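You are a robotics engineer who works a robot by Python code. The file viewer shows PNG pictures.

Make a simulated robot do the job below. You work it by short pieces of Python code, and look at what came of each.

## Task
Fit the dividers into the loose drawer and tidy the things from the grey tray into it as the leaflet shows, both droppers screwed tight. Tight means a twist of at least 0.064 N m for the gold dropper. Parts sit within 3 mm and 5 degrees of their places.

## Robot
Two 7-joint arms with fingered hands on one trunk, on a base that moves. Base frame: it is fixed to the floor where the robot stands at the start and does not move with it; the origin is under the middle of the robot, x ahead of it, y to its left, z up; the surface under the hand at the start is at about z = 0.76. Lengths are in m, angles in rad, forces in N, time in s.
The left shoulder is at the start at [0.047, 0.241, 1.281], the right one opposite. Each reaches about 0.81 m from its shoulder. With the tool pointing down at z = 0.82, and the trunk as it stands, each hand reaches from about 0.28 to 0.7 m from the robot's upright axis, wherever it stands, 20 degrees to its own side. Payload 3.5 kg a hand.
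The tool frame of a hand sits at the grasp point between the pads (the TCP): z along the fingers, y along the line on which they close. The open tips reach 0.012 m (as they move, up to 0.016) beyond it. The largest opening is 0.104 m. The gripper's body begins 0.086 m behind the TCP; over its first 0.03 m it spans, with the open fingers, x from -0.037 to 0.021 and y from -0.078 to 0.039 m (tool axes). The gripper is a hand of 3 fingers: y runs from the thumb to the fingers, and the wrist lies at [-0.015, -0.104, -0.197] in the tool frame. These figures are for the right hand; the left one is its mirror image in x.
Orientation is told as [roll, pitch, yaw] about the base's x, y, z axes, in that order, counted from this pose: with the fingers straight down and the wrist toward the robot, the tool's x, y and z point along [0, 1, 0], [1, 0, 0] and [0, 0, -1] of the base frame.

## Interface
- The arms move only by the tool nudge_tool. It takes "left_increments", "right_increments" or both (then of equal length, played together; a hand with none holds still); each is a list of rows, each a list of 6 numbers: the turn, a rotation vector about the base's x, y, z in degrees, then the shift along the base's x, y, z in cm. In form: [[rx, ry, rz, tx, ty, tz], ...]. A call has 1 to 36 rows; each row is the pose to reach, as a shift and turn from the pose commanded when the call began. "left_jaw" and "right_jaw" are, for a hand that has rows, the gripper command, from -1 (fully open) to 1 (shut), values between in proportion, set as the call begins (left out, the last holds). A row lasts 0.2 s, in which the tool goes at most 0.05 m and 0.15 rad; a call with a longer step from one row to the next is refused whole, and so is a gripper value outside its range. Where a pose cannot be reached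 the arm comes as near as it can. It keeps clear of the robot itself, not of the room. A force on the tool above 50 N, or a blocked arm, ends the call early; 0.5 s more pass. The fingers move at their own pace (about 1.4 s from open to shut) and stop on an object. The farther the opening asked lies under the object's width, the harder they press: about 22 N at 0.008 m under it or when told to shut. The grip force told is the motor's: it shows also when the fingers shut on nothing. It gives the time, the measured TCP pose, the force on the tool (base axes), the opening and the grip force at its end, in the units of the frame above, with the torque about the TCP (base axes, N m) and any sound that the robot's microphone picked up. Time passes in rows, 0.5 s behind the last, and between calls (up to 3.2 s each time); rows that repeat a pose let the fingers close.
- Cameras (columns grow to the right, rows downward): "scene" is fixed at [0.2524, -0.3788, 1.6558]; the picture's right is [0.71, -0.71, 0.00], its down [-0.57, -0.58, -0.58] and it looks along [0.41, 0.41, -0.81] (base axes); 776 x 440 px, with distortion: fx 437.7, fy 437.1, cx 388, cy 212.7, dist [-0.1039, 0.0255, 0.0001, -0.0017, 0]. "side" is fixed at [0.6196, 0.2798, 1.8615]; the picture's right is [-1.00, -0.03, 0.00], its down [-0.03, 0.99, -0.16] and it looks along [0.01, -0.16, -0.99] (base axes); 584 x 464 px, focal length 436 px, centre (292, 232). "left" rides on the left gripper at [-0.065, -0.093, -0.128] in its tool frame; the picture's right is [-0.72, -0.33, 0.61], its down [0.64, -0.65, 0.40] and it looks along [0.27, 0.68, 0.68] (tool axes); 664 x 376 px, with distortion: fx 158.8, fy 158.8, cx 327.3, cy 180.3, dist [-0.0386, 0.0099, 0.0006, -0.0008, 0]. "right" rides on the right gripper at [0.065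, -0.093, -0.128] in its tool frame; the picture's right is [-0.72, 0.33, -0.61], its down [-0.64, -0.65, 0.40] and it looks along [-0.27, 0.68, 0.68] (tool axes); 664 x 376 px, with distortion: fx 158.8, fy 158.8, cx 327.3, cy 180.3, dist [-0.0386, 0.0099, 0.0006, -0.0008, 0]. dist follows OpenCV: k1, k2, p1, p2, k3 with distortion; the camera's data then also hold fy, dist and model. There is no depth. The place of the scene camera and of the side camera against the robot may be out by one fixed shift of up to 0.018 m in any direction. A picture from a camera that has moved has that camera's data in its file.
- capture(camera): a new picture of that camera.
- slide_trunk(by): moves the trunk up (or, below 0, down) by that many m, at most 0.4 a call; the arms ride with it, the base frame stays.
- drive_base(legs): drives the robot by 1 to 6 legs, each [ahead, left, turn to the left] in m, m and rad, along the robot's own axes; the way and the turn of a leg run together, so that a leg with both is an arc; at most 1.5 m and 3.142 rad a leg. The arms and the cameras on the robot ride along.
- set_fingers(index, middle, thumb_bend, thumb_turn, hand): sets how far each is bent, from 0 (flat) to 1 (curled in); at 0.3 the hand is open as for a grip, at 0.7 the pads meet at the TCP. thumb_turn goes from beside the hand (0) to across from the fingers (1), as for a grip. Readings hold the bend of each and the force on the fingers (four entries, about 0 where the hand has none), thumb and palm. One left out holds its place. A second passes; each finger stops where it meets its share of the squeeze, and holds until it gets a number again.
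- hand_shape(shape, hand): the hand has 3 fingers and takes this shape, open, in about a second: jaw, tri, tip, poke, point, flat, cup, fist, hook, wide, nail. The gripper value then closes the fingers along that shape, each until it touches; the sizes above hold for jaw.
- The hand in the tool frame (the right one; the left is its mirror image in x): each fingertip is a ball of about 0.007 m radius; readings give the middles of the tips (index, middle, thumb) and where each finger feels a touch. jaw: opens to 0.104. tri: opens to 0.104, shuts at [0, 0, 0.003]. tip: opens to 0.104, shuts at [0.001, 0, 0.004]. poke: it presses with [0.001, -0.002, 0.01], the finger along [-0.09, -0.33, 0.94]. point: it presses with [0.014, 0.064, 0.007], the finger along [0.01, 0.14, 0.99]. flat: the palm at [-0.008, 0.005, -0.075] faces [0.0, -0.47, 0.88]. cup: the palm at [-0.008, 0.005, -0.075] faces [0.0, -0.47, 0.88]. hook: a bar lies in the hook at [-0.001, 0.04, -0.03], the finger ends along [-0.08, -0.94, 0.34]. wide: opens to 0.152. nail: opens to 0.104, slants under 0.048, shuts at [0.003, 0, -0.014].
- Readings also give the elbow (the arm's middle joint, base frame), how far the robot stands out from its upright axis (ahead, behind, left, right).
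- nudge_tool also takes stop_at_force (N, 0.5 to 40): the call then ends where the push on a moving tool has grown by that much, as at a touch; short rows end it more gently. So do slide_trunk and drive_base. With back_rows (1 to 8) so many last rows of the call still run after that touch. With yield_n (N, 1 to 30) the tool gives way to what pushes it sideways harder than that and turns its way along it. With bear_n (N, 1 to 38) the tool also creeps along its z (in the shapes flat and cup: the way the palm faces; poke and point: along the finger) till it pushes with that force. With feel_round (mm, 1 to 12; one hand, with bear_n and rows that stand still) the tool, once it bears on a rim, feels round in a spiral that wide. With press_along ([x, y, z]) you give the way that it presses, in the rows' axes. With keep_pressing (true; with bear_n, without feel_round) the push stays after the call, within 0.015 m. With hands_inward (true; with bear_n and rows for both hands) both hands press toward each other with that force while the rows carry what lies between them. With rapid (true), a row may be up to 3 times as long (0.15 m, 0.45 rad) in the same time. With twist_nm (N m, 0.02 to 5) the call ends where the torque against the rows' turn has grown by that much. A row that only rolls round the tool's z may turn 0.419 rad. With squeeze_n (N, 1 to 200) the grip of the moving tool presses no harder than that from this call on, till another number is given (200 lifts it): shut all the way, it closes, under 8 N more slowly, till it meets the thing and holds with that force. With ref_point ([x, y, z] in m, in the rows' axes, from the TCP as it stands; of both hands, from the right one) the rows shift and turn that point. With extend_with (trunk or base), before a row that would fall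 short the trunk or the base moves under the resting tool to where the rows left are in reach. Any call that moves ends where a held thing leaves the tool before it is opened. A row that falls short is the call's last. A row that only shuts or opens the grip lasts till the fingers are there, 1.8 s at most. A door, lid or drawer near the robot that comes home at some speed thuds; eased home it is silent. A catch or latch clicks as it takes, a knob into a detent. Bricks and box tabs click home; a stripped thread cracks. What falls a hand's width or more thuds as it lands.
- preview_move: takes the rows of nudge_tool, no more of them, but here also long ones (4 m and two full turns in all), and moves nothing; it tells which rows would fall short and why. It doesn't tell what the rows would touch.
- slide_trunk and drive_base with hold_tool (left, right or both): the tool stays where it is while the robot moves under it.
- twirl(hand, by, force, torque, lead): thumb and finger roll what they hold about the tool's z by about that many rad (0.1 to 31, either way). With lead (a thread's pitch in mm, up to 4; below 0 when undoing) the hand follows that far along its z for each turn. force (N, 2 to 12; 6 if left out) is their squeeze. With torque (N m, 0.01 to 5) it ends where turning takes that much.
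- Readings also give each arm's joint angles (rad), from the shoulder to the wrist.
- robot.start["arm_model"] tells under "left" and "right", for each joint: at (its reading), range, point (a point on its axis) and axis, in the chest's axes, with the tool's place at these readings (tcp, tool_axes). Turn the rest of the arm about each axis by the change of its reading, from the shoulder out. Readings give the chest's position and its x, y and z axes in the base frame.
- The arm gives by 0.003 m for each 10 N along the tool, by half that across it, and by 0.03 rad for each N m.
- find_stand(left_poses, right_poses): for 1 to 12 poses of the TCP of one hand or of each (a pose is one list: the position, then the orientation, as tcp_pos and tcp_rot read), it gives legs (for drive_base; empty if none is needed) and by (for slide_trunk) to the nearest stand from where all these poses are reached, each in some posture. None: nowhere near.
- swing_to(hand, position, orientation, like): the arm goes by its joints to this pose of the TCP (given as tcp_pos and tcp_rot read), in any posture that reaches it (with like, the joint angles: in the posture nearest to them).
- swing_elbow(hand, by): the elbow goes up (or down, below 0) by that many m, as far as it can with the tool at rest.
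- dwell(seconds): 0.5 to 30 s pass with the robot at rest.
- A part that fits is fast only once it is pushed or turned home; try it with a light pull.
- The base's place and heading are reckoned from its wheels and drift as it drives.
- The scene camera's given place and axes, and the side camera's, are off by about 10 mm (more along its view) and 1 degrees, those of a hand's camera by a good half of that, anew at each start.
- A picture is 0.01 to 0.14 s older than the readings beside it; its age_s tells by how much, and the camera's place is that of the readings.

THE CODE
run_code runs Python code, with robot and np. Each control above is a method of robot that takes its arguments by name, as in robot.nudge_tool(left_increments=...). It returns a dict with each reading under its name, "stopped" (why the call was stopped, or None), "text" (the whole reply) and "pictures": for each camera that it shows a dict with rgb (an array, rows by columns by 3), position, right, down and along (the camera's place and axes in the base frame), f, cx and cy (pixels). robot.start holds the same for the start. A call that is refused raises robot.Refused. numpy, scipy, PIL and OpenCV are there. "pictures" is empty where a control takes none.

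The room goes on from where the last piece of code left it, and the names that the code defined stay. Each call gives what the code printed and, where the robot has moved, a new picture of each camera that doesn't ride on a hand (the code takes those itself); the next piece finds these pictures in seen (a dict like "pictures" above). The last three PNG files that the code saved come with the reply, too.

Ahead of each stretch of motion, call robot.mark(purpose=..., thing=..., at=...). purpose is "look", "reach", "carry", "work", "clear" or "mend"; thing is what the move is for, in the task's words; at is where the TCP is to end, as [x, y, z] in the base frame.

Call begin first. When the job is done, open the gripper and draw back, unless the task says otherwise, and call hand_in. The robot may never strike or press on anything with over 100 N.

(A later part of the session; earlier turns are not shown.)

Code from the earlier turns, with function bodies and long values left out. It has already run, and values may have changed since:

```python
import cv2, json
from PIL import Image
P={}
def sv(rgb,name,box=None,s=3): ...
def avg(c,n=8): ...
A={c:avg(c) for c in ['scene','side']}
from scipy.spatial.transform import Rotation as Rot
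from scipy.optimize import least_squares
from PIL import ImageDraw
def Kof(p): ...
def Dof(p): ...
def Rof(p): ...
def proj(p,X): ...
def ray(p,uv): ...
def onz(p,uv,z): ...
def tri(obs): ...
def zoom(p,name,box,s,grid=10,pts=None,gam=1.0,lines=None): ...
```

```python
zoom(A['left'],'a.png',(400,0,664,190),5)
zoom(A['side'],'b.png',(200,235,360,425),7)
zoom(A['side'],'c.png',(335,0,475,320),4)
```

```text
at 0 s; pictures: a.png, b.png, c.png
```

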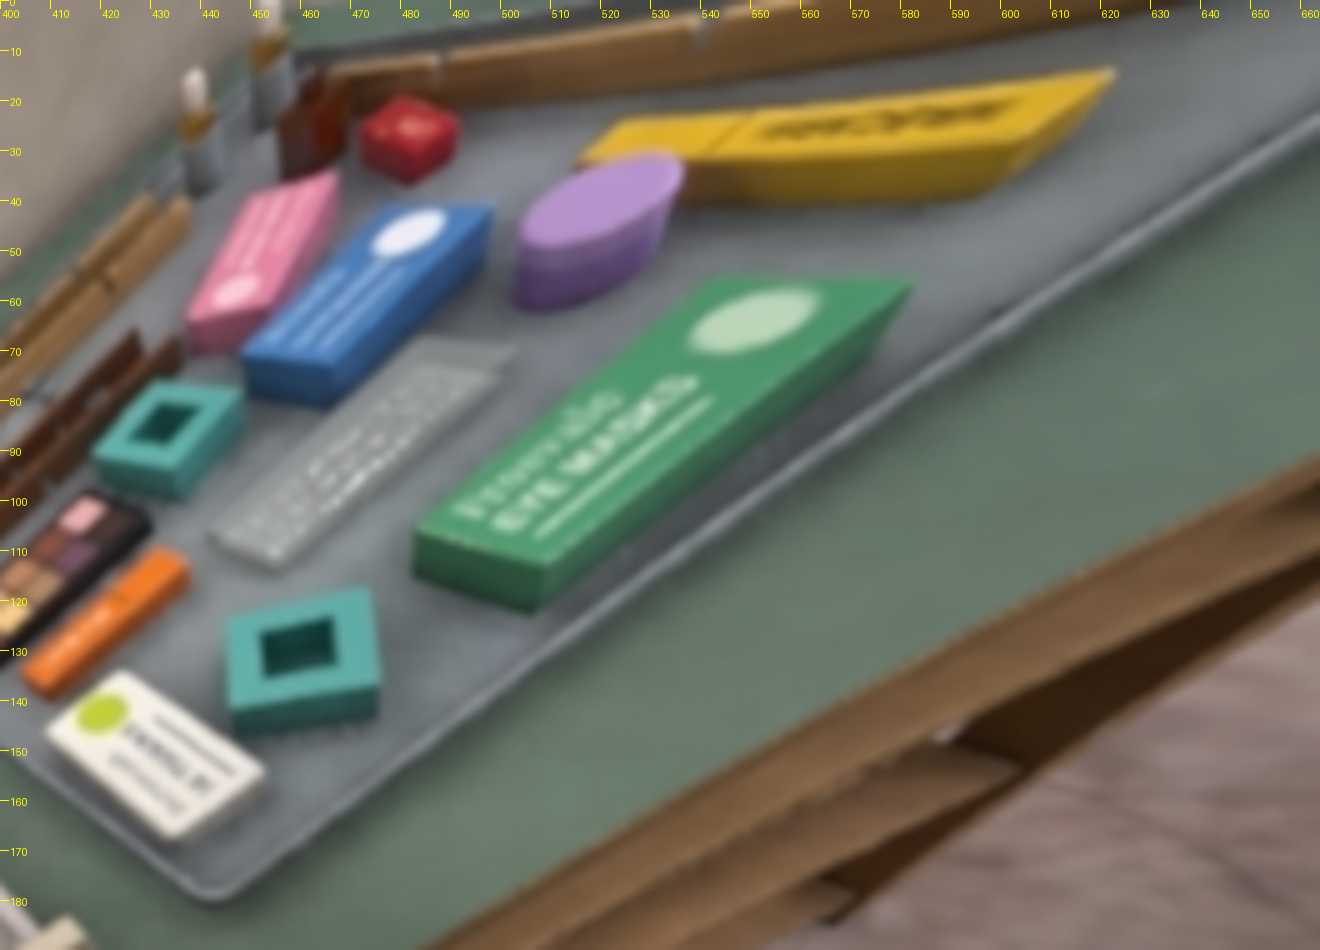

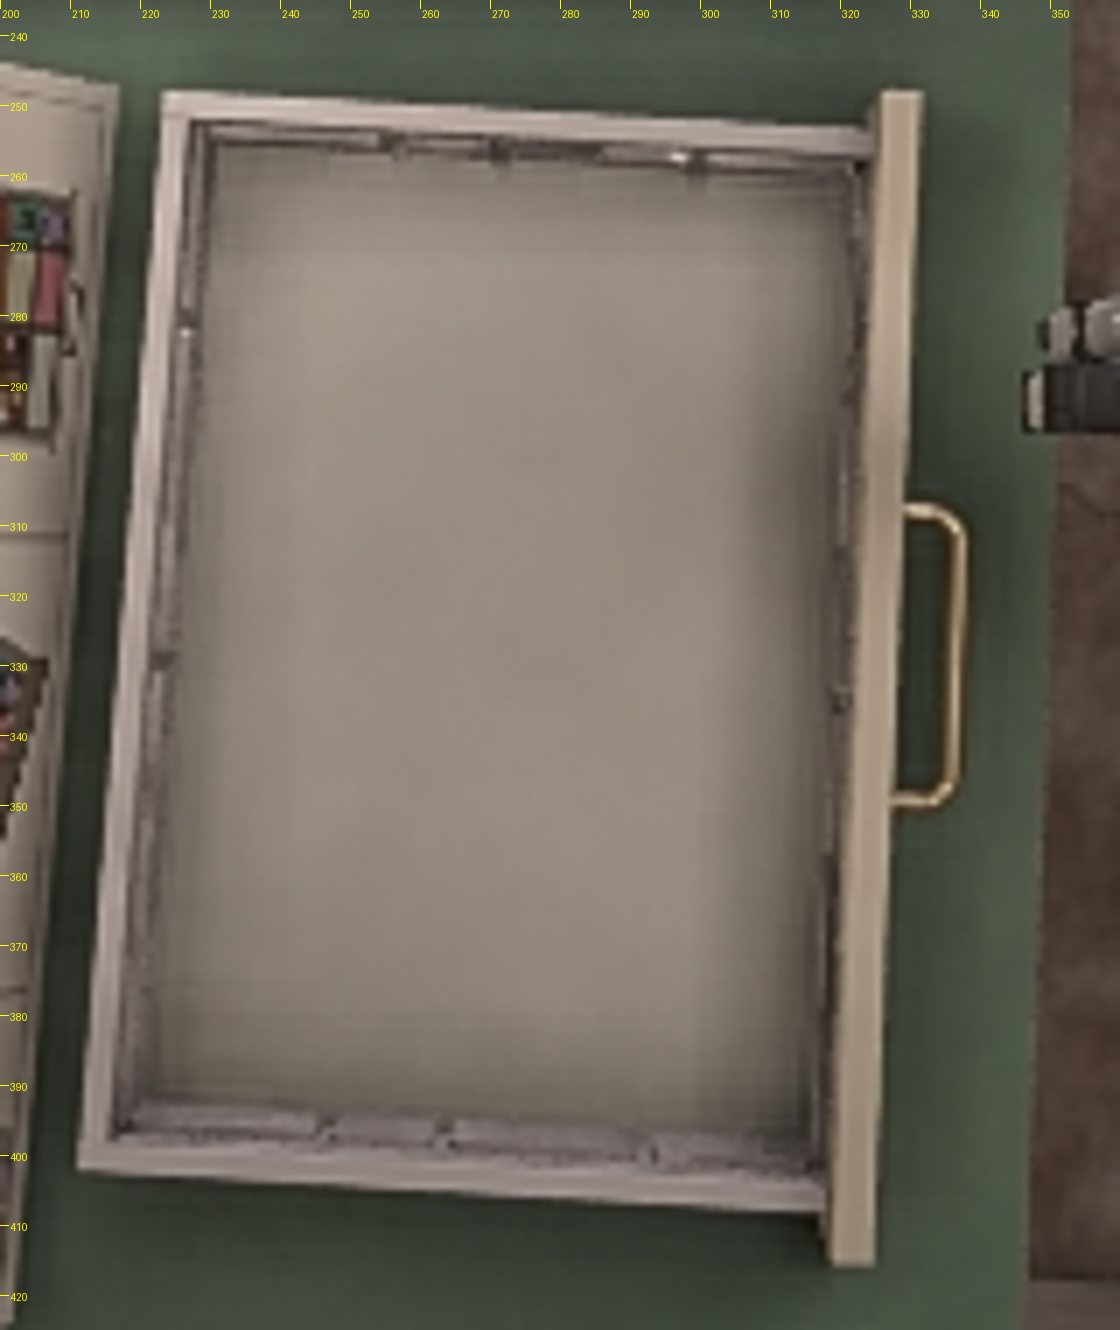

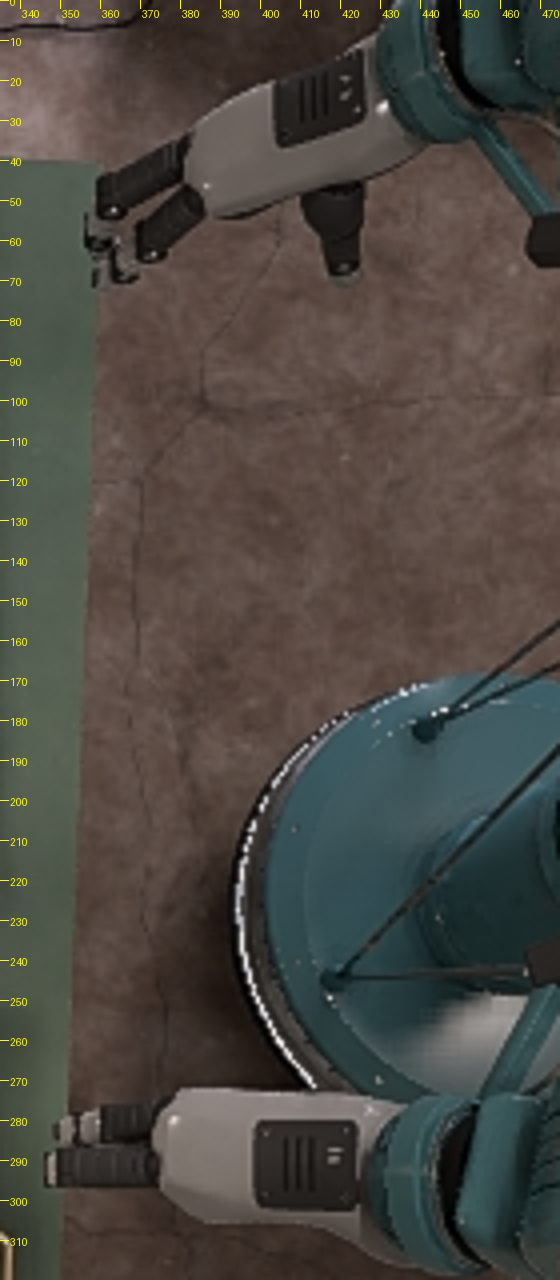

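```python
def blob(p,uv,rad,it=3):
    # centroid of the region whose colour is like that at uv
    im=np.asarray(p['rgb'],float);u,v=uv
    H,W=im.shape[:2]
    for k in range(it):
        x0,x1,y0,y1=max(int(u-rad),0),min(int(u+rad)+2,W),max(int(v-rad),0),min(int(v+rad)+2,H)
        w=im[y0:y1,x0:x1];c=im[int(v),int(u)]
        d=np.linalg.norm(w-c,axis=2)
        bg=np.percentile(d,65)
        m=(d<0.5*bg).astype(np.uint8)
        n,lab=cv2.connectedComponents(m,connectivity=4);l=lab[int(v)-y0,int(u)-x0]
        core=(lab==l).astype(np.uint8);dil=cv2.dilate(core,np.ones((3,3),np.uint8))
        wt=np.clip((0.8*bg-d)/(0.6*bg),0,1)*dil
        yy,xx=np.mgrid[y0:y1,x0:x1]+.5
        u,v=(wt*xx).sum()/wt.sum(),(wt*yy).sum()/wt.sum()
    return np.array([u,v])
def Z(box,s): return lambda x,y:(box[0]+x/s,box[1]+y/s)
sd=Z((140,30),6);sc=Z((320,140),4.5);lf=Z((400,0),5);lf2=Z((240,60),6);rt=Z((140,0),5.5);sd2=Z((200,235),7);sc2=Z((210,90),7);sd3=Z((105,225),5);sc3=Z((290,0),6)
F={
'green':dict(side=sd(1028,497),scene=sc(544,813),left=lf(753,321),right=rt(851,1074)),
'blue':dict(side=sd(642,415),scene=sc(822,622),left=lf(410,232),right=rt(1010,922)),
'pink':dict(side=sd(485,511),scene=sc(829,491),left=lf(235,292),right=rt(993,826)),
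'lime':dict(side=sd(877,1091),scene=sc(237,412),left=lf(102,714),right=rt(493,671)),
'ppink':dict(side=sd(576,869),scene=sc(538,378),left=lf(83,515),right=rt(777,706)),
'pcream':dict(side=sd(571,1101),scene=sc(394,274),left=lf2(908,398),right=rt(642,585)),
'prose':dict(side=sd(624,1101),scene=sc(369,299),left=lf2(932,417),right=rt(619,598)),
'pyel':dict(side=sd(624,1041),scene=sc(404,324),left=lf2(972,378),right=rt(654,629)),
'purple':dict(side=sd(805,379),scene=sc(766,742),left=lf(602,199),right=rt(990,1010)),
'h1':dict(side=sd(583,720),scene=sc(630,434),left=lf(165,424),right=rt(862,763)),
'h2':dict(side=sd(993,918),scene=sc(272,549),left=lf(298,647),right=rt(555,814)),
}
for k,o in F.items():
    for c in o:
        if k in('green','blue','pink','lime','h1','h2'):
            b=blob(A[c],o[c],{'left':14,'right':9}.get(c,9))
            print(k,c,(b-o[c]).round(2),end='; ')
            if np.linalg.norm(b-o[c])<0.9:o[c]=(b+o[c])/2
    print()
F.update({
'dBR':dict(side=sd2(163,91),scene=sc2(1243,549),left=lf2(737,462),right=rt(552,408)),
'dBL':dict(side=sd2(77,1168),scene=sc2(646,88)),
'fRo':dict(side=sd2(923,91),scene=sc2(692,962),left=lf2(1062,762),right=rt(55,545)),
'fRi':dict(side=sd2(882,91),scene=sc2(716,940),left=lf2(1042,738),right=rt(90,530)),
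'fLo':dict(side=sd2(874,1266),scene=sc2(81,362)),
'fLi':dict(side=sd2(831,1264),scene=sc2(107,343)),
'lTR':dict(side=sd3(165,30),scene=sc3(929,419),left=lf2(415,71),right=rt(897,40)),
'lTL':dict(scene=sc3(244,20)),
'lBR':dict(side=sd3(560,111),scene=sc3(640,1062),right=rt(568,478)),
'drop1':dict(side=sd(150,225),scene=sc(1175,400),left=lf(196,75),right=rt(1183,800)),
})
del F['lTL']
for k,o in F.items():
    X,e=tri([(A[c],np.array(o[c])) for c in o]);print(k,X,e)
```

```text
green side [ 0.19 -0.1 ]; green scene [0.01 0.14]; green left [ 0.11 -0.01]; green right [-0.06  0.  ]; 
blue side [0.04 0.37]; blue scene [0.17 0.37]; blue left [-0.23  0.33]; blue right [-0.16  0.12]; 
pink side [0.03 0.06]; pink scene [ 0.18 -0.06]; pink left [ 5.38 -8.89]; pink right [6.78 3.57]; 
lime side [-0.14  0.04]; lime scene [0.15 0.34]; lime left [-0.1  -0.22]; lime right [0.33 0.08]; 





h1 side [0.01 0.02]; h1 scene [0.14 0.31]; h1 left [-0.02 -0.13]; h1 right [0.07 0.  ]; 
h2 side [-0.08  0.21]; h2 scene [-0.1  0.1]; h2 left [0.16 0.18]; h2 right [0.02 0.08]; 
green [ 0.5848 -0.2033  0.7918] [array([0.3, 0.6]), array([ 0.4, -6.5]), array([-0.8,  1. ]), array([0.9, 4.8])]
blue [ 0.7538 -0.2358  0.7919] [array([0.3, 0.2]), array([-0.7, -5.2]), array([-0.5,  0.9]), array([0.9, 3.2])]
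pink [ 0.8199 -0.1914  0.7884] [array([0.4, 0.2]), array([-0.9, -4.9]), array([-0.1,  0.6]), array([0.8, 2.9])]
lime [0.6397 0.0586 0.787 ] [array([0.9, 0.2]), array([ 1. , -4.9]), array([ 0.6, -0.4]), array([-0.9,  3.5])]
ppink [ 0.7718 -0.0358  0.7786] [array([0.9, 0.1]), array([ 0.1, -4.1]), array([0.1, 0.1]), array([0.2, 2.6])]
pcream [0.7675 0.0659 0.7804] [array([1.2, 0.2]), array([ 0.8, -3.8]), array([ 0.2, -0.2]), array([-0.5,  2.4])]
prose [0.7459 0.0653 0.7793] [array([0.9, 0.3]), array([ 0.6, -4.2]), array([ 0.5, -0.5]), array([-0.6,  2.8])]
pyel [0.7465 0.0395 0.7805] [array([1.2, 0.2]), array([ 0.5, -4.3]), array([ 0.2, -0.1]), array([-0. ,  2.8])]
purple [ 0.6835 -0.2545  0.793 ] [array([0.4, 0.3]), array([-0.7, -5.8]), array([-1.5,  1.9]), array([1.5, 3.8])]
h1 [ 0.7712 -0.0978  0.7915] [array([0.6, 0. ]), array([-0.4, -4.5]), array([-0.1,  0.2]), array([0.3, 2.9])]
h2 [ 0.5934 -0.0149  0.793 ] [array([0.9, 0.5]), array([ 1. , -5.6]), array([ 0.7, -0.3]), array([-0.3,  4.3])]
dBR [0.7871 0.157  0.8143] [array([ 1.2, -0.4]), array([ 0.9, -3.4]), array([-0. , -0.3]), array([-1.1,  2.4])]
dBL [0.7939 0.5179 0.8038] [array([2.1, 1.3]), array([ 1.9, -0.4])]
fRo [0.5277 0.1509 0.8236] [array([0.4, 0.2]), array([ 1.9, -4.5]), array([ 1.3, -0.7]), array([-3.6,  3.8])]
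fRi [0.5399 0.1511 0.8248] [array([1.2, 0.1]), array([ 2.4, -4.8]), array([ 0.7, -0.4]), array([-3.1,  4. ])]
fLo [0.5309 0.5371 0.8141] [array([2.3, 1.3]), array([ 2.2, -0.3])]
fLi [0.5442 0.5371 0.8153] [array([2.6, 1.5]), array([ 2.5, -0.3])]
lTR [0.9385 0.1436 1.0311] [array([-8.6, -6.6]), array([-6.3,  1.9]), array([ 1.5, -1.1]), array([-2.8, -1.9])]
lBR [0.8118 0.1495 0.7655] [array([ 0.8, -0.5]), array([ 0.3, -3.2]), array([-0.4,  2.1])]
drop1 [ 0.9614 -0.2977  0.8319] [array([ 0.3, -0.7]), array([-1.4, -3.9]), array([-0.7,  1.5]), array([0.8, 2. ])]
at 0 s; pictures: none, as the robot has not moved
```

```python
F['lTR'].pop('side')
CAMS=['scene','side','left','right']
CORR={c:np.zeros(6) for c in CAMS}
def fix(p,c,corr=None):
    k=(CORR if corr is None else corr)[c]
    R=Rof(p);q=dict(p)
    R2=Rot.from_rotvec(k[:3]).as_matrix()@R
    q['right'],q['down'],q['along']=R2
    q['position']=np.array(p['position'])+R.T@k[3:]
    return q
VIEWS={c:(c,A[c]) for c in CAMS}
def BA(F,VIEWS,known={},verbose=True):
    names=[k for k in F if k not in known]
    X0=[tri([(fix(VIEWS[v][1],VIEWS[v][0]),np.array(F[k][v])) for v in F[k]])[0] for k in names]
    x0=np.concatenate([np.concatenate([CORR[c] for c in CAMS]),np.ravel(X0)])
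    def res(x):
        co={c:x[6*i:6*i+6] for i,c in enumerate(CAMS)};X=dict(zip(names,x[24:].reshape(-1,3)));X.update(known)
        r=[]
        for v,(c,p) in VIEWS.items():
            ks=[k for k in F if v in F[k]]
            if not ks: continue
            r.append(((proj(fix(p,c,co),[X[k] for k in ks])-[F[k][v] for k in ks])/0.35).ravel())
        for c in CAMS:
            s=[.012]*3+[.012]*3 if c in('scene','side') else [.007]*3+[.004]*3
            r.append(co[c]/s)
        return np.concatenate(r)
    s=least_squares(res,x0,loss='soft_l1',x_scale=0.01)
    co={c:s.x[6*i:6*i+6] for i,c in enumerate(CAMS)};X=dict(zip(names,s.x[24:].reshape(-1,3)));X.update(known)
    if verbose:
        for c in CAMS: print(c,np.degrees(co[c][:3]).round(2),(co[c][3:]*1000).round(1))
        for k in F: print(k,X[k],{v:tuple((proj(fix(VIEWS[v][1],VIEWS[v][0],co),X[k])[0]-F[k][v]).round(1).tolist()) for v in F[k]})
    return co,X
co,X=BA(F,VIEWS)
CORR.update(co)
R0=np.array([[0,1,0],[1,0,0],[0,0,-1.]]).T
def Rtool(rpy): return Rot.from_euler('xyz',rpy).as_matrix()@R0
def tips(r,h):
    return np.array(r[h+'_tcp_pos'])+np.array(r[h+'_fingertips'])@Rtool(r[h+'_tcp_rot']).T
S=robot.start
T=np.vstack([tips(S,'left'),tips(S,'right')])
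C={c:fix(A[c],c) for c in CAMS}
zoom(C['scene'],'a.png',(170,90,280,190),8,pts=proj(C['scene'],T))
zoom(C['left'],'b.png',(290,150,390,300),7,pts=proj(C['left'],T[:3]))
zoom(C['right'],'c.png',(280,150,380,300),7,pts=proj(C['right'],T[3:]))
print(proj(C['side'],T),proj(C['scene'],T))
```

```text
scene [-0.19 -0.26 -0.21] [ -0.4 -10.5  22.4]
side [-0.03  0.36 -0.33] [ 1.3  7.4 -1.7]
left [ 0.26  0.38 -0.14] [-0.9 -1.3  3.7]
right [0.07 0.01 0.27] [ 1.2  6.6 -3.8]
green [ 0.5896 -0.1988  0.7895] {'side': (-0.1, 0.0), 'scene': (0.1, -0.2), 'left': (0.1, 0.0), 'right': (-0.1, 0.1)}
blue [ 0.7592 -0.2319  0.7888] {'side': (-0.1, 0.1), 'scene': (-0.0, -0.0), 'left': (0.1, -0.1), 'right': (-0.1, 0.0)}
pink [ 0.8263 -0.1881  0.7841] {'side': (-0.1, 0.1), 'scene': (-0.1, -0.2), 'left': (0.2, -0.1), 'right': (0.0, 0.3)}
lime [0.6475 0.0636 0.78  ] {'side': (-0.1, -0.0), 'scene': (-0.0, -0.1), 'left': (0.0, -0.0), 'right': (-0.1, 0.1)}
ppink [ 0.7798 -0.0318  0.7729] {'side': (0.1, -0.0), 'scene': (0.1, 0.1), 'left': (-0.1, 0.1), 'right': (0.0, -0.2)}
pcream [0.7765 0.0707 0.7735] {'side': (0.2, 0.2), 'scene': (0.3, 0.1), 'left': (0.0, -0.1), 'right': (-0.1, -0.1)}
prose [0.7547 0.0701 0.7724] {'side': (-0.0, 0.3), 'scene': (0.0, -0.1), 'left': (0.3, -0.3), 'right': (-0.1, 0.1)}
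pyel [0.7552 0.044  0.7737] {'side': (0.2, 0.2), 'scene': (0.0, -0.1), 'left': (-0.0, 0.1), 'right': (0.3, 0.1)}
purple [ 0.688  -0.2505  0.7914] {'side': (0.1, -0.2), 'scene': (-0.1, -0.0), 'left': (-0.1, 0.1), 'right': (0.5, 0.1)}
h1 [ 0.7785 -0.0942  0.7866] {'side': (-0.1, -0.1), 'scene': (-0.1, 0.1), 'left': (-0.1, -0.0), 'right': (-0.1, 0.0)}
h2 [ 0.6002 -0.0104  0.787 ] {'side': (0.1, 0.1), 'scene': (0.0, -0.2), 'left': (0.0, 0.0), 'right': (0.1, 0.2)}
dBR [0.7968 0.1629 0.807 ] {'side': (-0.0, -0.2), 'scene': (-0.1, -0.1), 'left': (-0.2, -0.0), 'right': (-0.2, 0.3)}
dBL [0.8054 0.5216 0.8061] {'side': (0.2, 0.1), 'scene': (0.3, -0.1)}
fRo [0.535  0.1571 0.8158] {'side': (-0.7, 0.1), 'scene': (-0.4, 0.6), 'left': (0.1, -0.1), 'right': (0.0, -0.2)}
fRi [0.547  0.1572 0.8177] {'side': (0.2, -0.2), 'scene': (0.1, 0.1), 'left': (-0.4, 0.1), 'right': (0.0, -0.0)}
fLo [0.5439 0.5407 0.8183] {'side': (-0.2, -0.1), 'scene': (-0.3, 0.0)}
fLi [0.5572 0.5406 0.8193] {'side': (0.1, 0.1), 'scene': (0.2, -0.0)}
lTR [0.9755 0.1507 1.0215] {'scene': (0.2, 0.1), 'left': (0.1, 0.0), 'right': (-0.1, -0.2)}
lBR [0.8219 0.1558 0.7573] {'side': (-0.2, -0.1), 'scene': (-0.6, 0.2), 'right': (0.2, -0.1)}
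drop1 [ 0.9665 -0.2939  0.8295] {'side': (0.2, -0.2), 'scene': (0.1, 0.0), 'left': (-0.2, 0.1), 'right': (-0.2, -0.2)}
[[352.6031 285.061 ]
 [351.93   293.9282]
 [417.1697 289.746 ]
 [361.828   74.5745]
 [361.4303  66.692 ]
 [420.3963  72.5887]] [[249.9177 133.0671]
 [245.8171 129.1489]
 [195.3248 163.463 ]
 [403.0666 286.0335]
 [411.918  293.6641]
 [348.6364 341.7176]]
at 0 s; pictures: a.png, b.png, c.png
```

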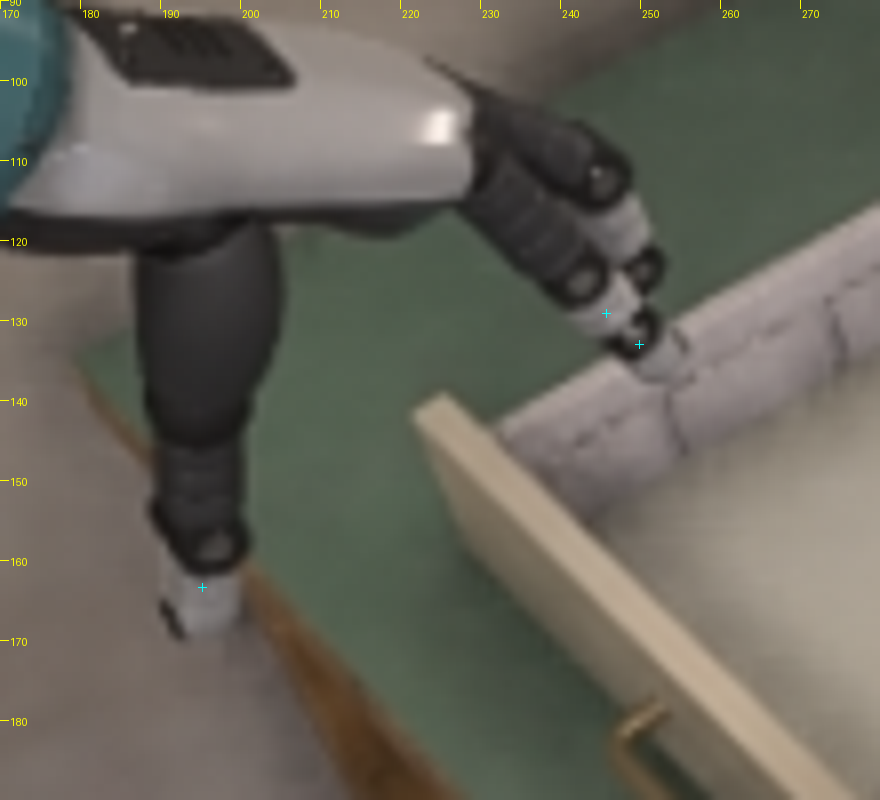

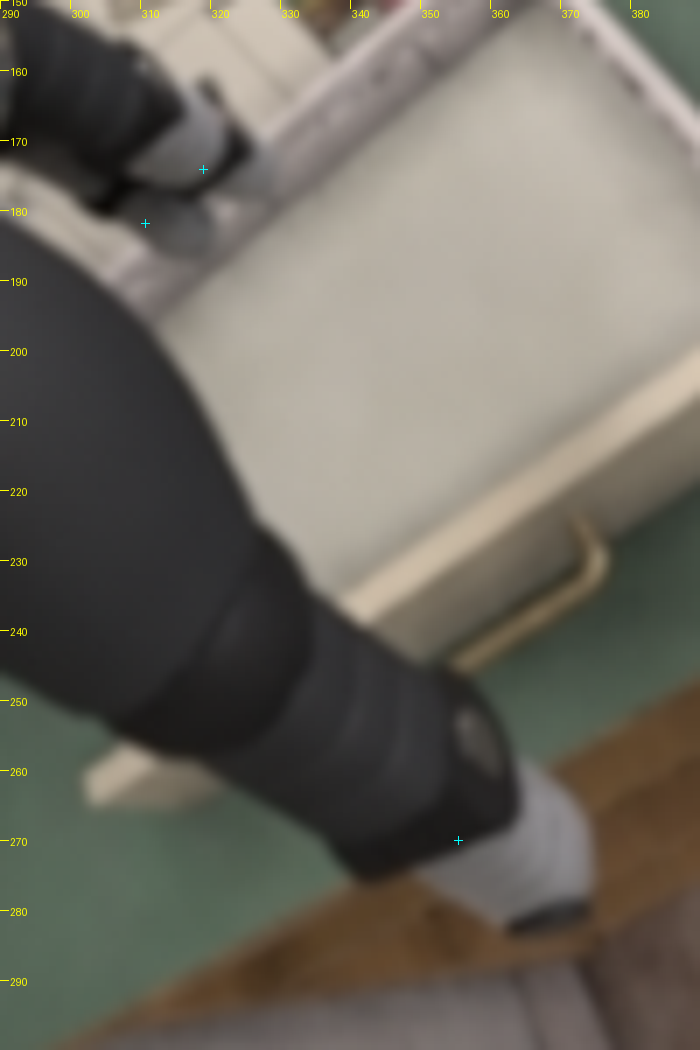

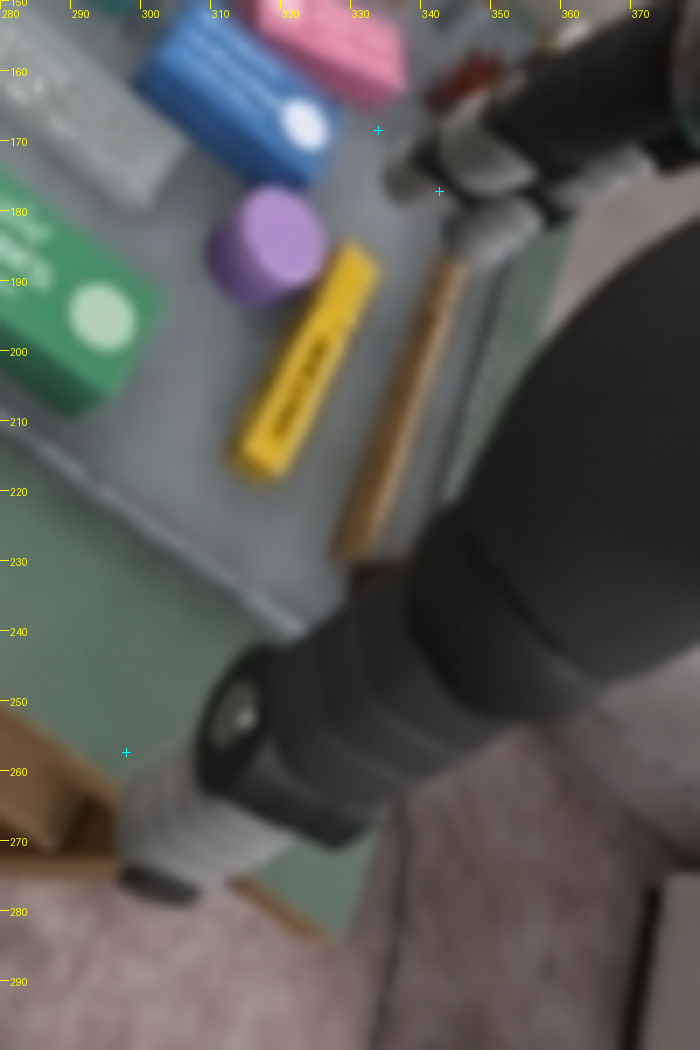

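```python
known=dict(zip(['Li','Lm','Lt','Ri','Rm','Rt'],T))
F['Li']=dict(left=(323.5,173.5),scene=(252.3,133.3),side=(353.5,283))
F['Lm']=dict(left=(315,181.5))
F['Lt']=dict(left=(364.5,273.5),scene=(195,165.3))
F['Ri']=dict(right=(340.2,173.2))
F['Rm']=dict(right=(349,182.5))
F['Rt']=dict(right=(306.3,268.5),side=(420.7,68))
co,X=BA(F,VIEWS,known)
CORR.update(co)
C={c:fix(A[c],c) for c in CAMS}
def ortho(p,box,z,res=0.0005):
    # top view: x up, y to the left
    x0,x1,y0,y1=box
    xs=np.arange(x1,x0,-res)-res/2;ys=np.arange(y1,y0,-res)-res/2
    XX,YY=np.meshgrid(xs,ys,indexing='ij')
    uv=proj(p,np.stack([XX.ravel(),YY.ravel(),np.full(XX.size,z)],1))-.5
    return cv2.remap(np.asarray(p['rgb'],np.float32),uv[:,0].reshape(XX.shape).astype(np.float32),uv[:,1].reshape(XX.shape).astype(np.float32),cv2.INTER_CUBIC)
def showortho(p,name,box,z,res=0.0005,step=0.02,pts=None,gam=1,lines=None):
    a=np.clip(ortho(p,box,z,res),0,255);a=255*(a/255)**gam
    im=Image.fromarray(a.astype(np.uint8));d=ImageDraw.Draw(im)
    x0,x1,y0,y1=box
    for x in np.arange(np.ceil(x0/step)*step,x1,step):
        v=(x1-x)/res;d.line([(0,v),(8,v)],fill='yellow');d.text((10,v-5),'%.3f'%x,fill='yellow')
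    for y in np.arange(np.ceil(y0/step)*step,y1,step):
        u=(y1-y)/res;d.line([(u,0),(u,8)],fill='yellow');d.text((u-12,9),'%.3f'%y,fill='yellow')
    if pts is not None:
        for q in np.atleast_2d(pts):
            u,v=(y1-q[1])/res,(x1-q[0])/res
            d.line([(u-4,v),(u+4,v)],fill='cyan');d.line([(u,v-4),(u,v+4)],fill='cyan')
    if lines is not None:
        for L in lines: d.line([((y1-q[1])/res,(x1-q[0])/res) for q in L],fill='cyan')
    if name: im.save(name)
    return im
showortho(C['side'],'a.png',(0.48,1.02,-0.42,0.14),0.785,0.00045)
showortho(C['scene'],'b.png',(0.48,1.02,-0.42,0.14),0.785,0.00045)
```

```text
scene [-0.44 -0.16 -0.3 ] [ -6.  -11.4  39.7]
side [ 0.41  0.07 -0.39] [-3.1  5.8  7.6]
left [ 0.59  0.17 -0.41] [-7.2 -1.9  8.8]
right [-0.12  0.37  0.09] [-5.3  0.3  0.3]
green [ 0.5885 -0.1863  0.7934] {'side': (-0.1, -0.0), 'scene': (0.1, -0.3), 'left': (0.1, 0.1), 'right': (-0.0, 0.1)}
blue [ 0.7552 -0.2187  0.7917] {'side': (-0.1, 0.1), 'scene': (-0.0, -0.0), 'left': (0.1, -0.0), 'right': (0.0, 0.1)}
pink [ 0.8214 -0.1757  0.7868] {'side': (-0.1, 0.2), 'scene': (-0.1, -0.1), 'left': (0.2, -0.1), 'right': (0.2, 0.3)}
lime [0.646  0.0718 0.7838] {'side': (-0.1, -0.1), 'scene': (0.0, -0.1), 'left': (0.1, 0.0), 'right': (-0.1, 0.0)}
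ppink [ 0.7759 -0.022   0.7763] {'side': (0.1, 0.0), 'scene': (0.1, 0.2), 'left': (-0.1, 0.1), 'right': (0.1, -0.2)}
pcream [0.7729 0.0789 0.7771] {'side': (0.2, 0.2), 'scene': (0.3, 0.1), 'left': (-0.0, -0.1), 'right': (-0.0, -0.1)}
prose [0.7514 0.0783 0.7761] {'side': (-0.0, 0.3), 'scene': (0.0, -0.1), 'left': (0.3, -0.3), 'right': (-0.1, 0.1)}
pyel [0.7518 0.0526 0.7773] {'side': (0.2, 0.2), 'scene': (0.1, -0.1), 'left': (-0.0, 0.0), 'right': (0.3, 0.1)}
purple [ 0.6851 -0.2371  0.7947] {'side': (0.1, -0.3), 'scene': (-0.1, -0.1), 'left': (-0.1, 0.2), 'right': (0.7, 0.2)}
h1 [ 0.7745 -0.0834  0.7896] {'side': (-0.1, -0.1), 'scene': (-0.1, 0.1), 'left': (-0.1, -0.0), 'right': (-0.0, -0.0)}
h2 [ 0.5993 -0.0012  0.7908] {'side': (-0.0, -0.0), 'scene': (0.1, -0.2), 'left': (0.1, 0.1), 'right': (-0.0, 0.1)}
dBR [0.7933 0.1696 0.8103] {'side': (0.1, -0.1), 'scene': (0.0, -0.2), 'left': (-0.2, -0.0), 'right': (-0.2, 0.3)}
dBL [0.8029 0.524  0.8094] {'side': (0.2, 0.1), 'scene': (0.5, -0.1)}
fRo [0.536  0.1638 0.8186] {'side': (-1.2, 0.0), 'scene': (-0.2, 0.4), 'left': (0.3, 0.0), 'right': (0.0, -0.3)}
fRi [0.5475 0.1637 0.8208] {'side': (-0.0, -0.3), 'scene': (0.2, 0.1), 'left': (-0.1, 0.2), 'right': (-0.1, -0.1)}
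fLo [0.5445 0.5436 0.8211] {'side': (-0.3, -0.1), 'scene': (-0.5, 0.0)}
fLi [0.5577 0.5434 0.822 ] {'side': (0.0, 0.0), 'scene': (0.0, -0.0)}
lTR [0.9693 0.157  1.0207] {'scene': (0.3, 0.2), 'left': (-0.0, -0.0), 'right': (-0.2, -0.2)}
lBR [0.8177 0.1628 0.7615] {'side': (-0.2, -0.0), 'scene': (-0.6, 0.2), 'right': (0.3, -0.0)}
drop1 [ 0.9596 -0.28    0.8305] {'side': (0.2, 0.0), 'scene': (0.1, 0.1), 'left': (-0.3, -0.0), 'right': (0.1, -0.1)}
Li [0.5144 0.2544 1.0615] {'left': (-0.2, 0.2), 'scene': (-1.5, 0.6), 'side': (-0.0, -0.0)}
Lm [0.5154 0.2704 1.0606] {'left': (-0.3, 0.1)}
Lt [0.3977 0.2594 1.063 ] {'left': (0.2, -0.3), 'scene': (0.1, -0.3)}
Ri [ 0.4963 -0.1694  1.0408] {'right': (-0.1, 0.5)}
Rm [ 0.497  -0.1873  1.0394] {'right': (-0.1, 0.0)}
Rt [ 0.3787 -0.1758  1.0422] {'right': (0.1, -0.2), 'side': (1.1, -0.1)}
at 0 s; pictures: a.png, b.png
```

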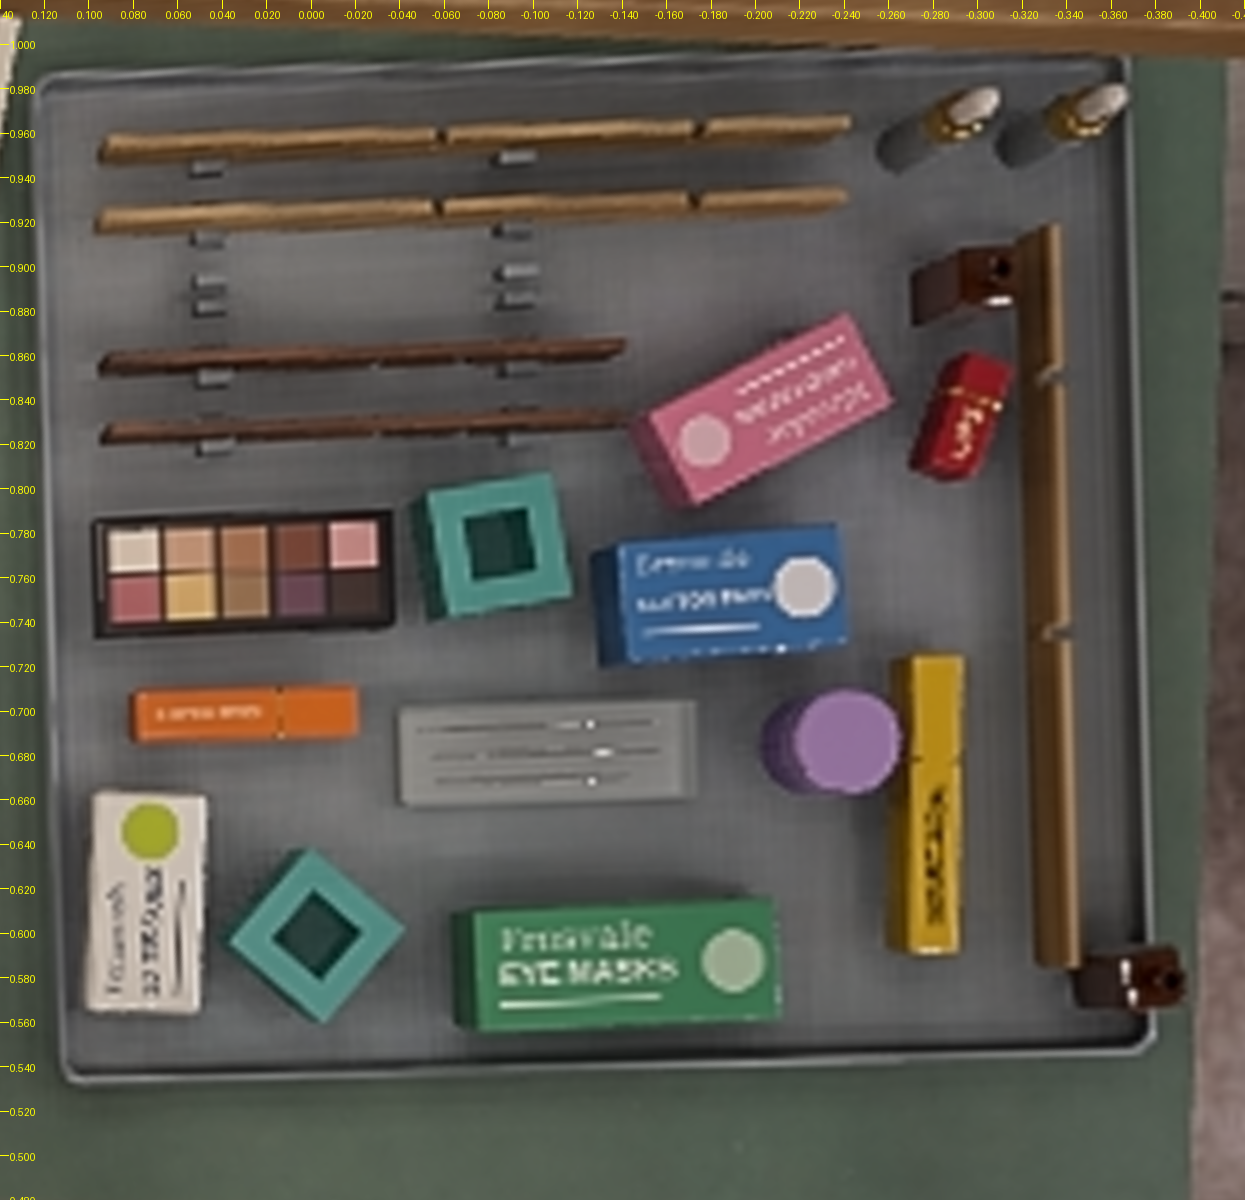

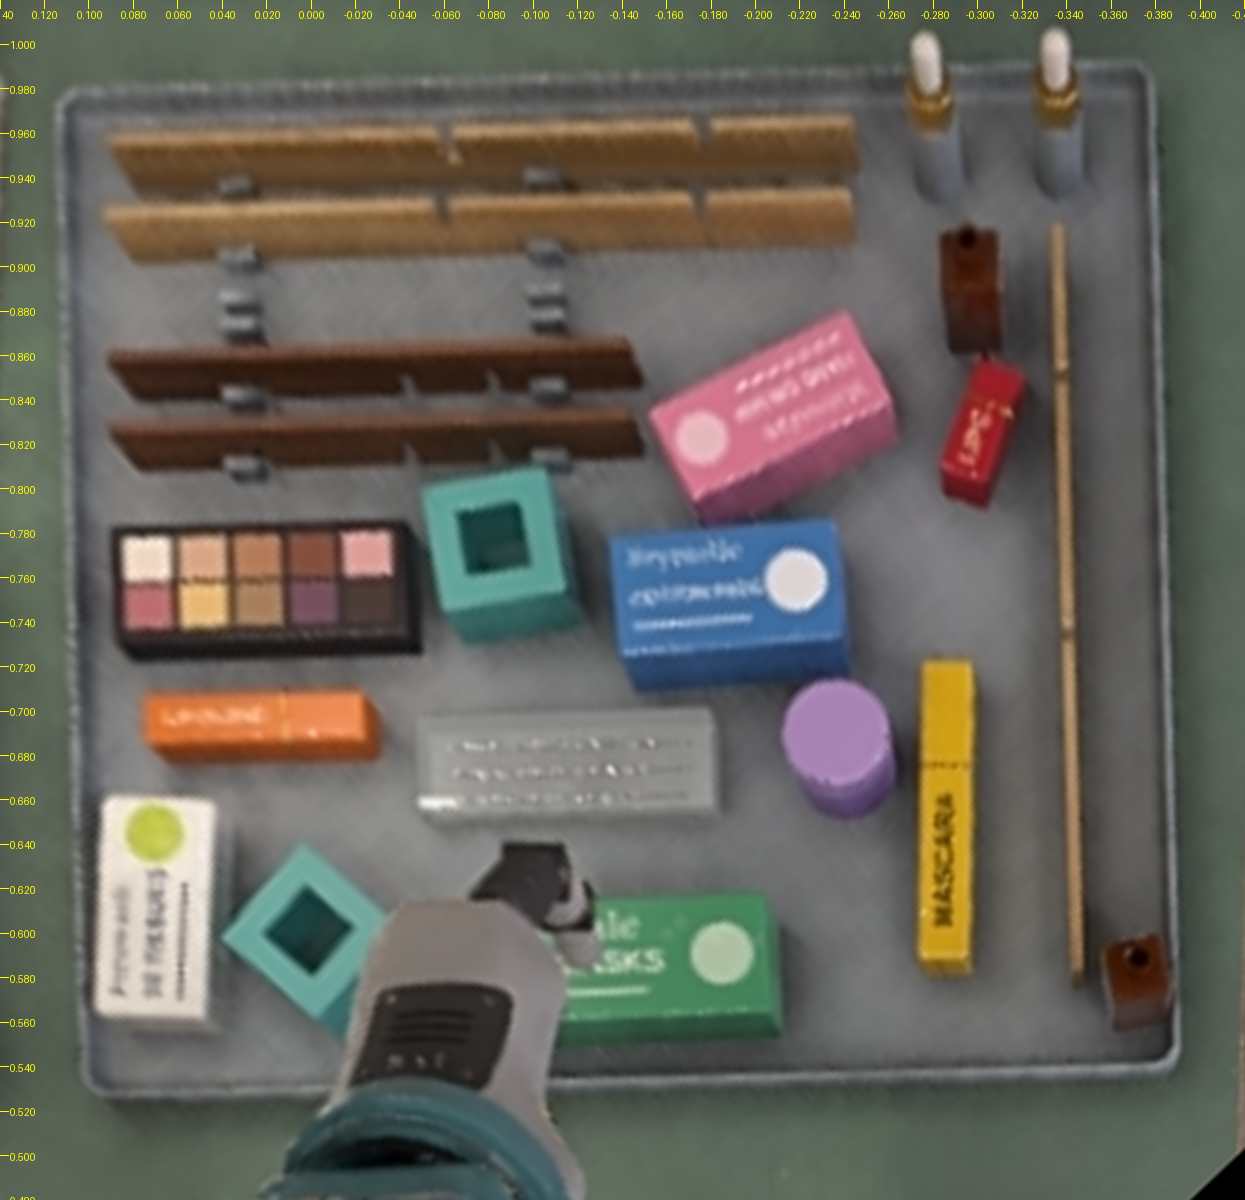

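```python
def planeview(p,O,U,V,w,h,res):
    us=np.arange(0,w,res);vs=np.arange(0,h,res)
    VV,UU=np.meshgrid(vs,us,indexing='ij')
    Xs=O+UU.reshape(-1,1)*U+VV.reshape(-1,1)*V
    uv=proj(p,Xs)-.5
    return cv2.remap(np.asarray(p['rgb'],np.float32),uv[:,0].reshape(UU.shape).astype(np.float32),uv[:,1].reshape(UU.shape).astype(np.float32),cv2.INTER_LANCZOS4)
Vd=X['lBR']-X['lTR'];hh=np.linalg.norm(Vd);Vd/=hh
Ud=np.array([-0.027,-1,0]);Ud-=Vd*(Ud@Vd);Ud/=np.linalg.norm(Ud)
O=X['lTR']-Ud*0.42
for c,n in(('scene','a.png'),('side','b.png')):
    a=planeview(C[c],O,Ud,Vd,0.43,hh+0.005,0.0003)
    Image.fromarray(np.clip(a*1.25,0,255).astype(np.uint8)).save(n)
showortho(C['side'],'c.png',(0.5,0.84,0.14,0.56),0.785,0.00035)
```

```text
at 0 s; pictures: a.png, b.png, c.png
```

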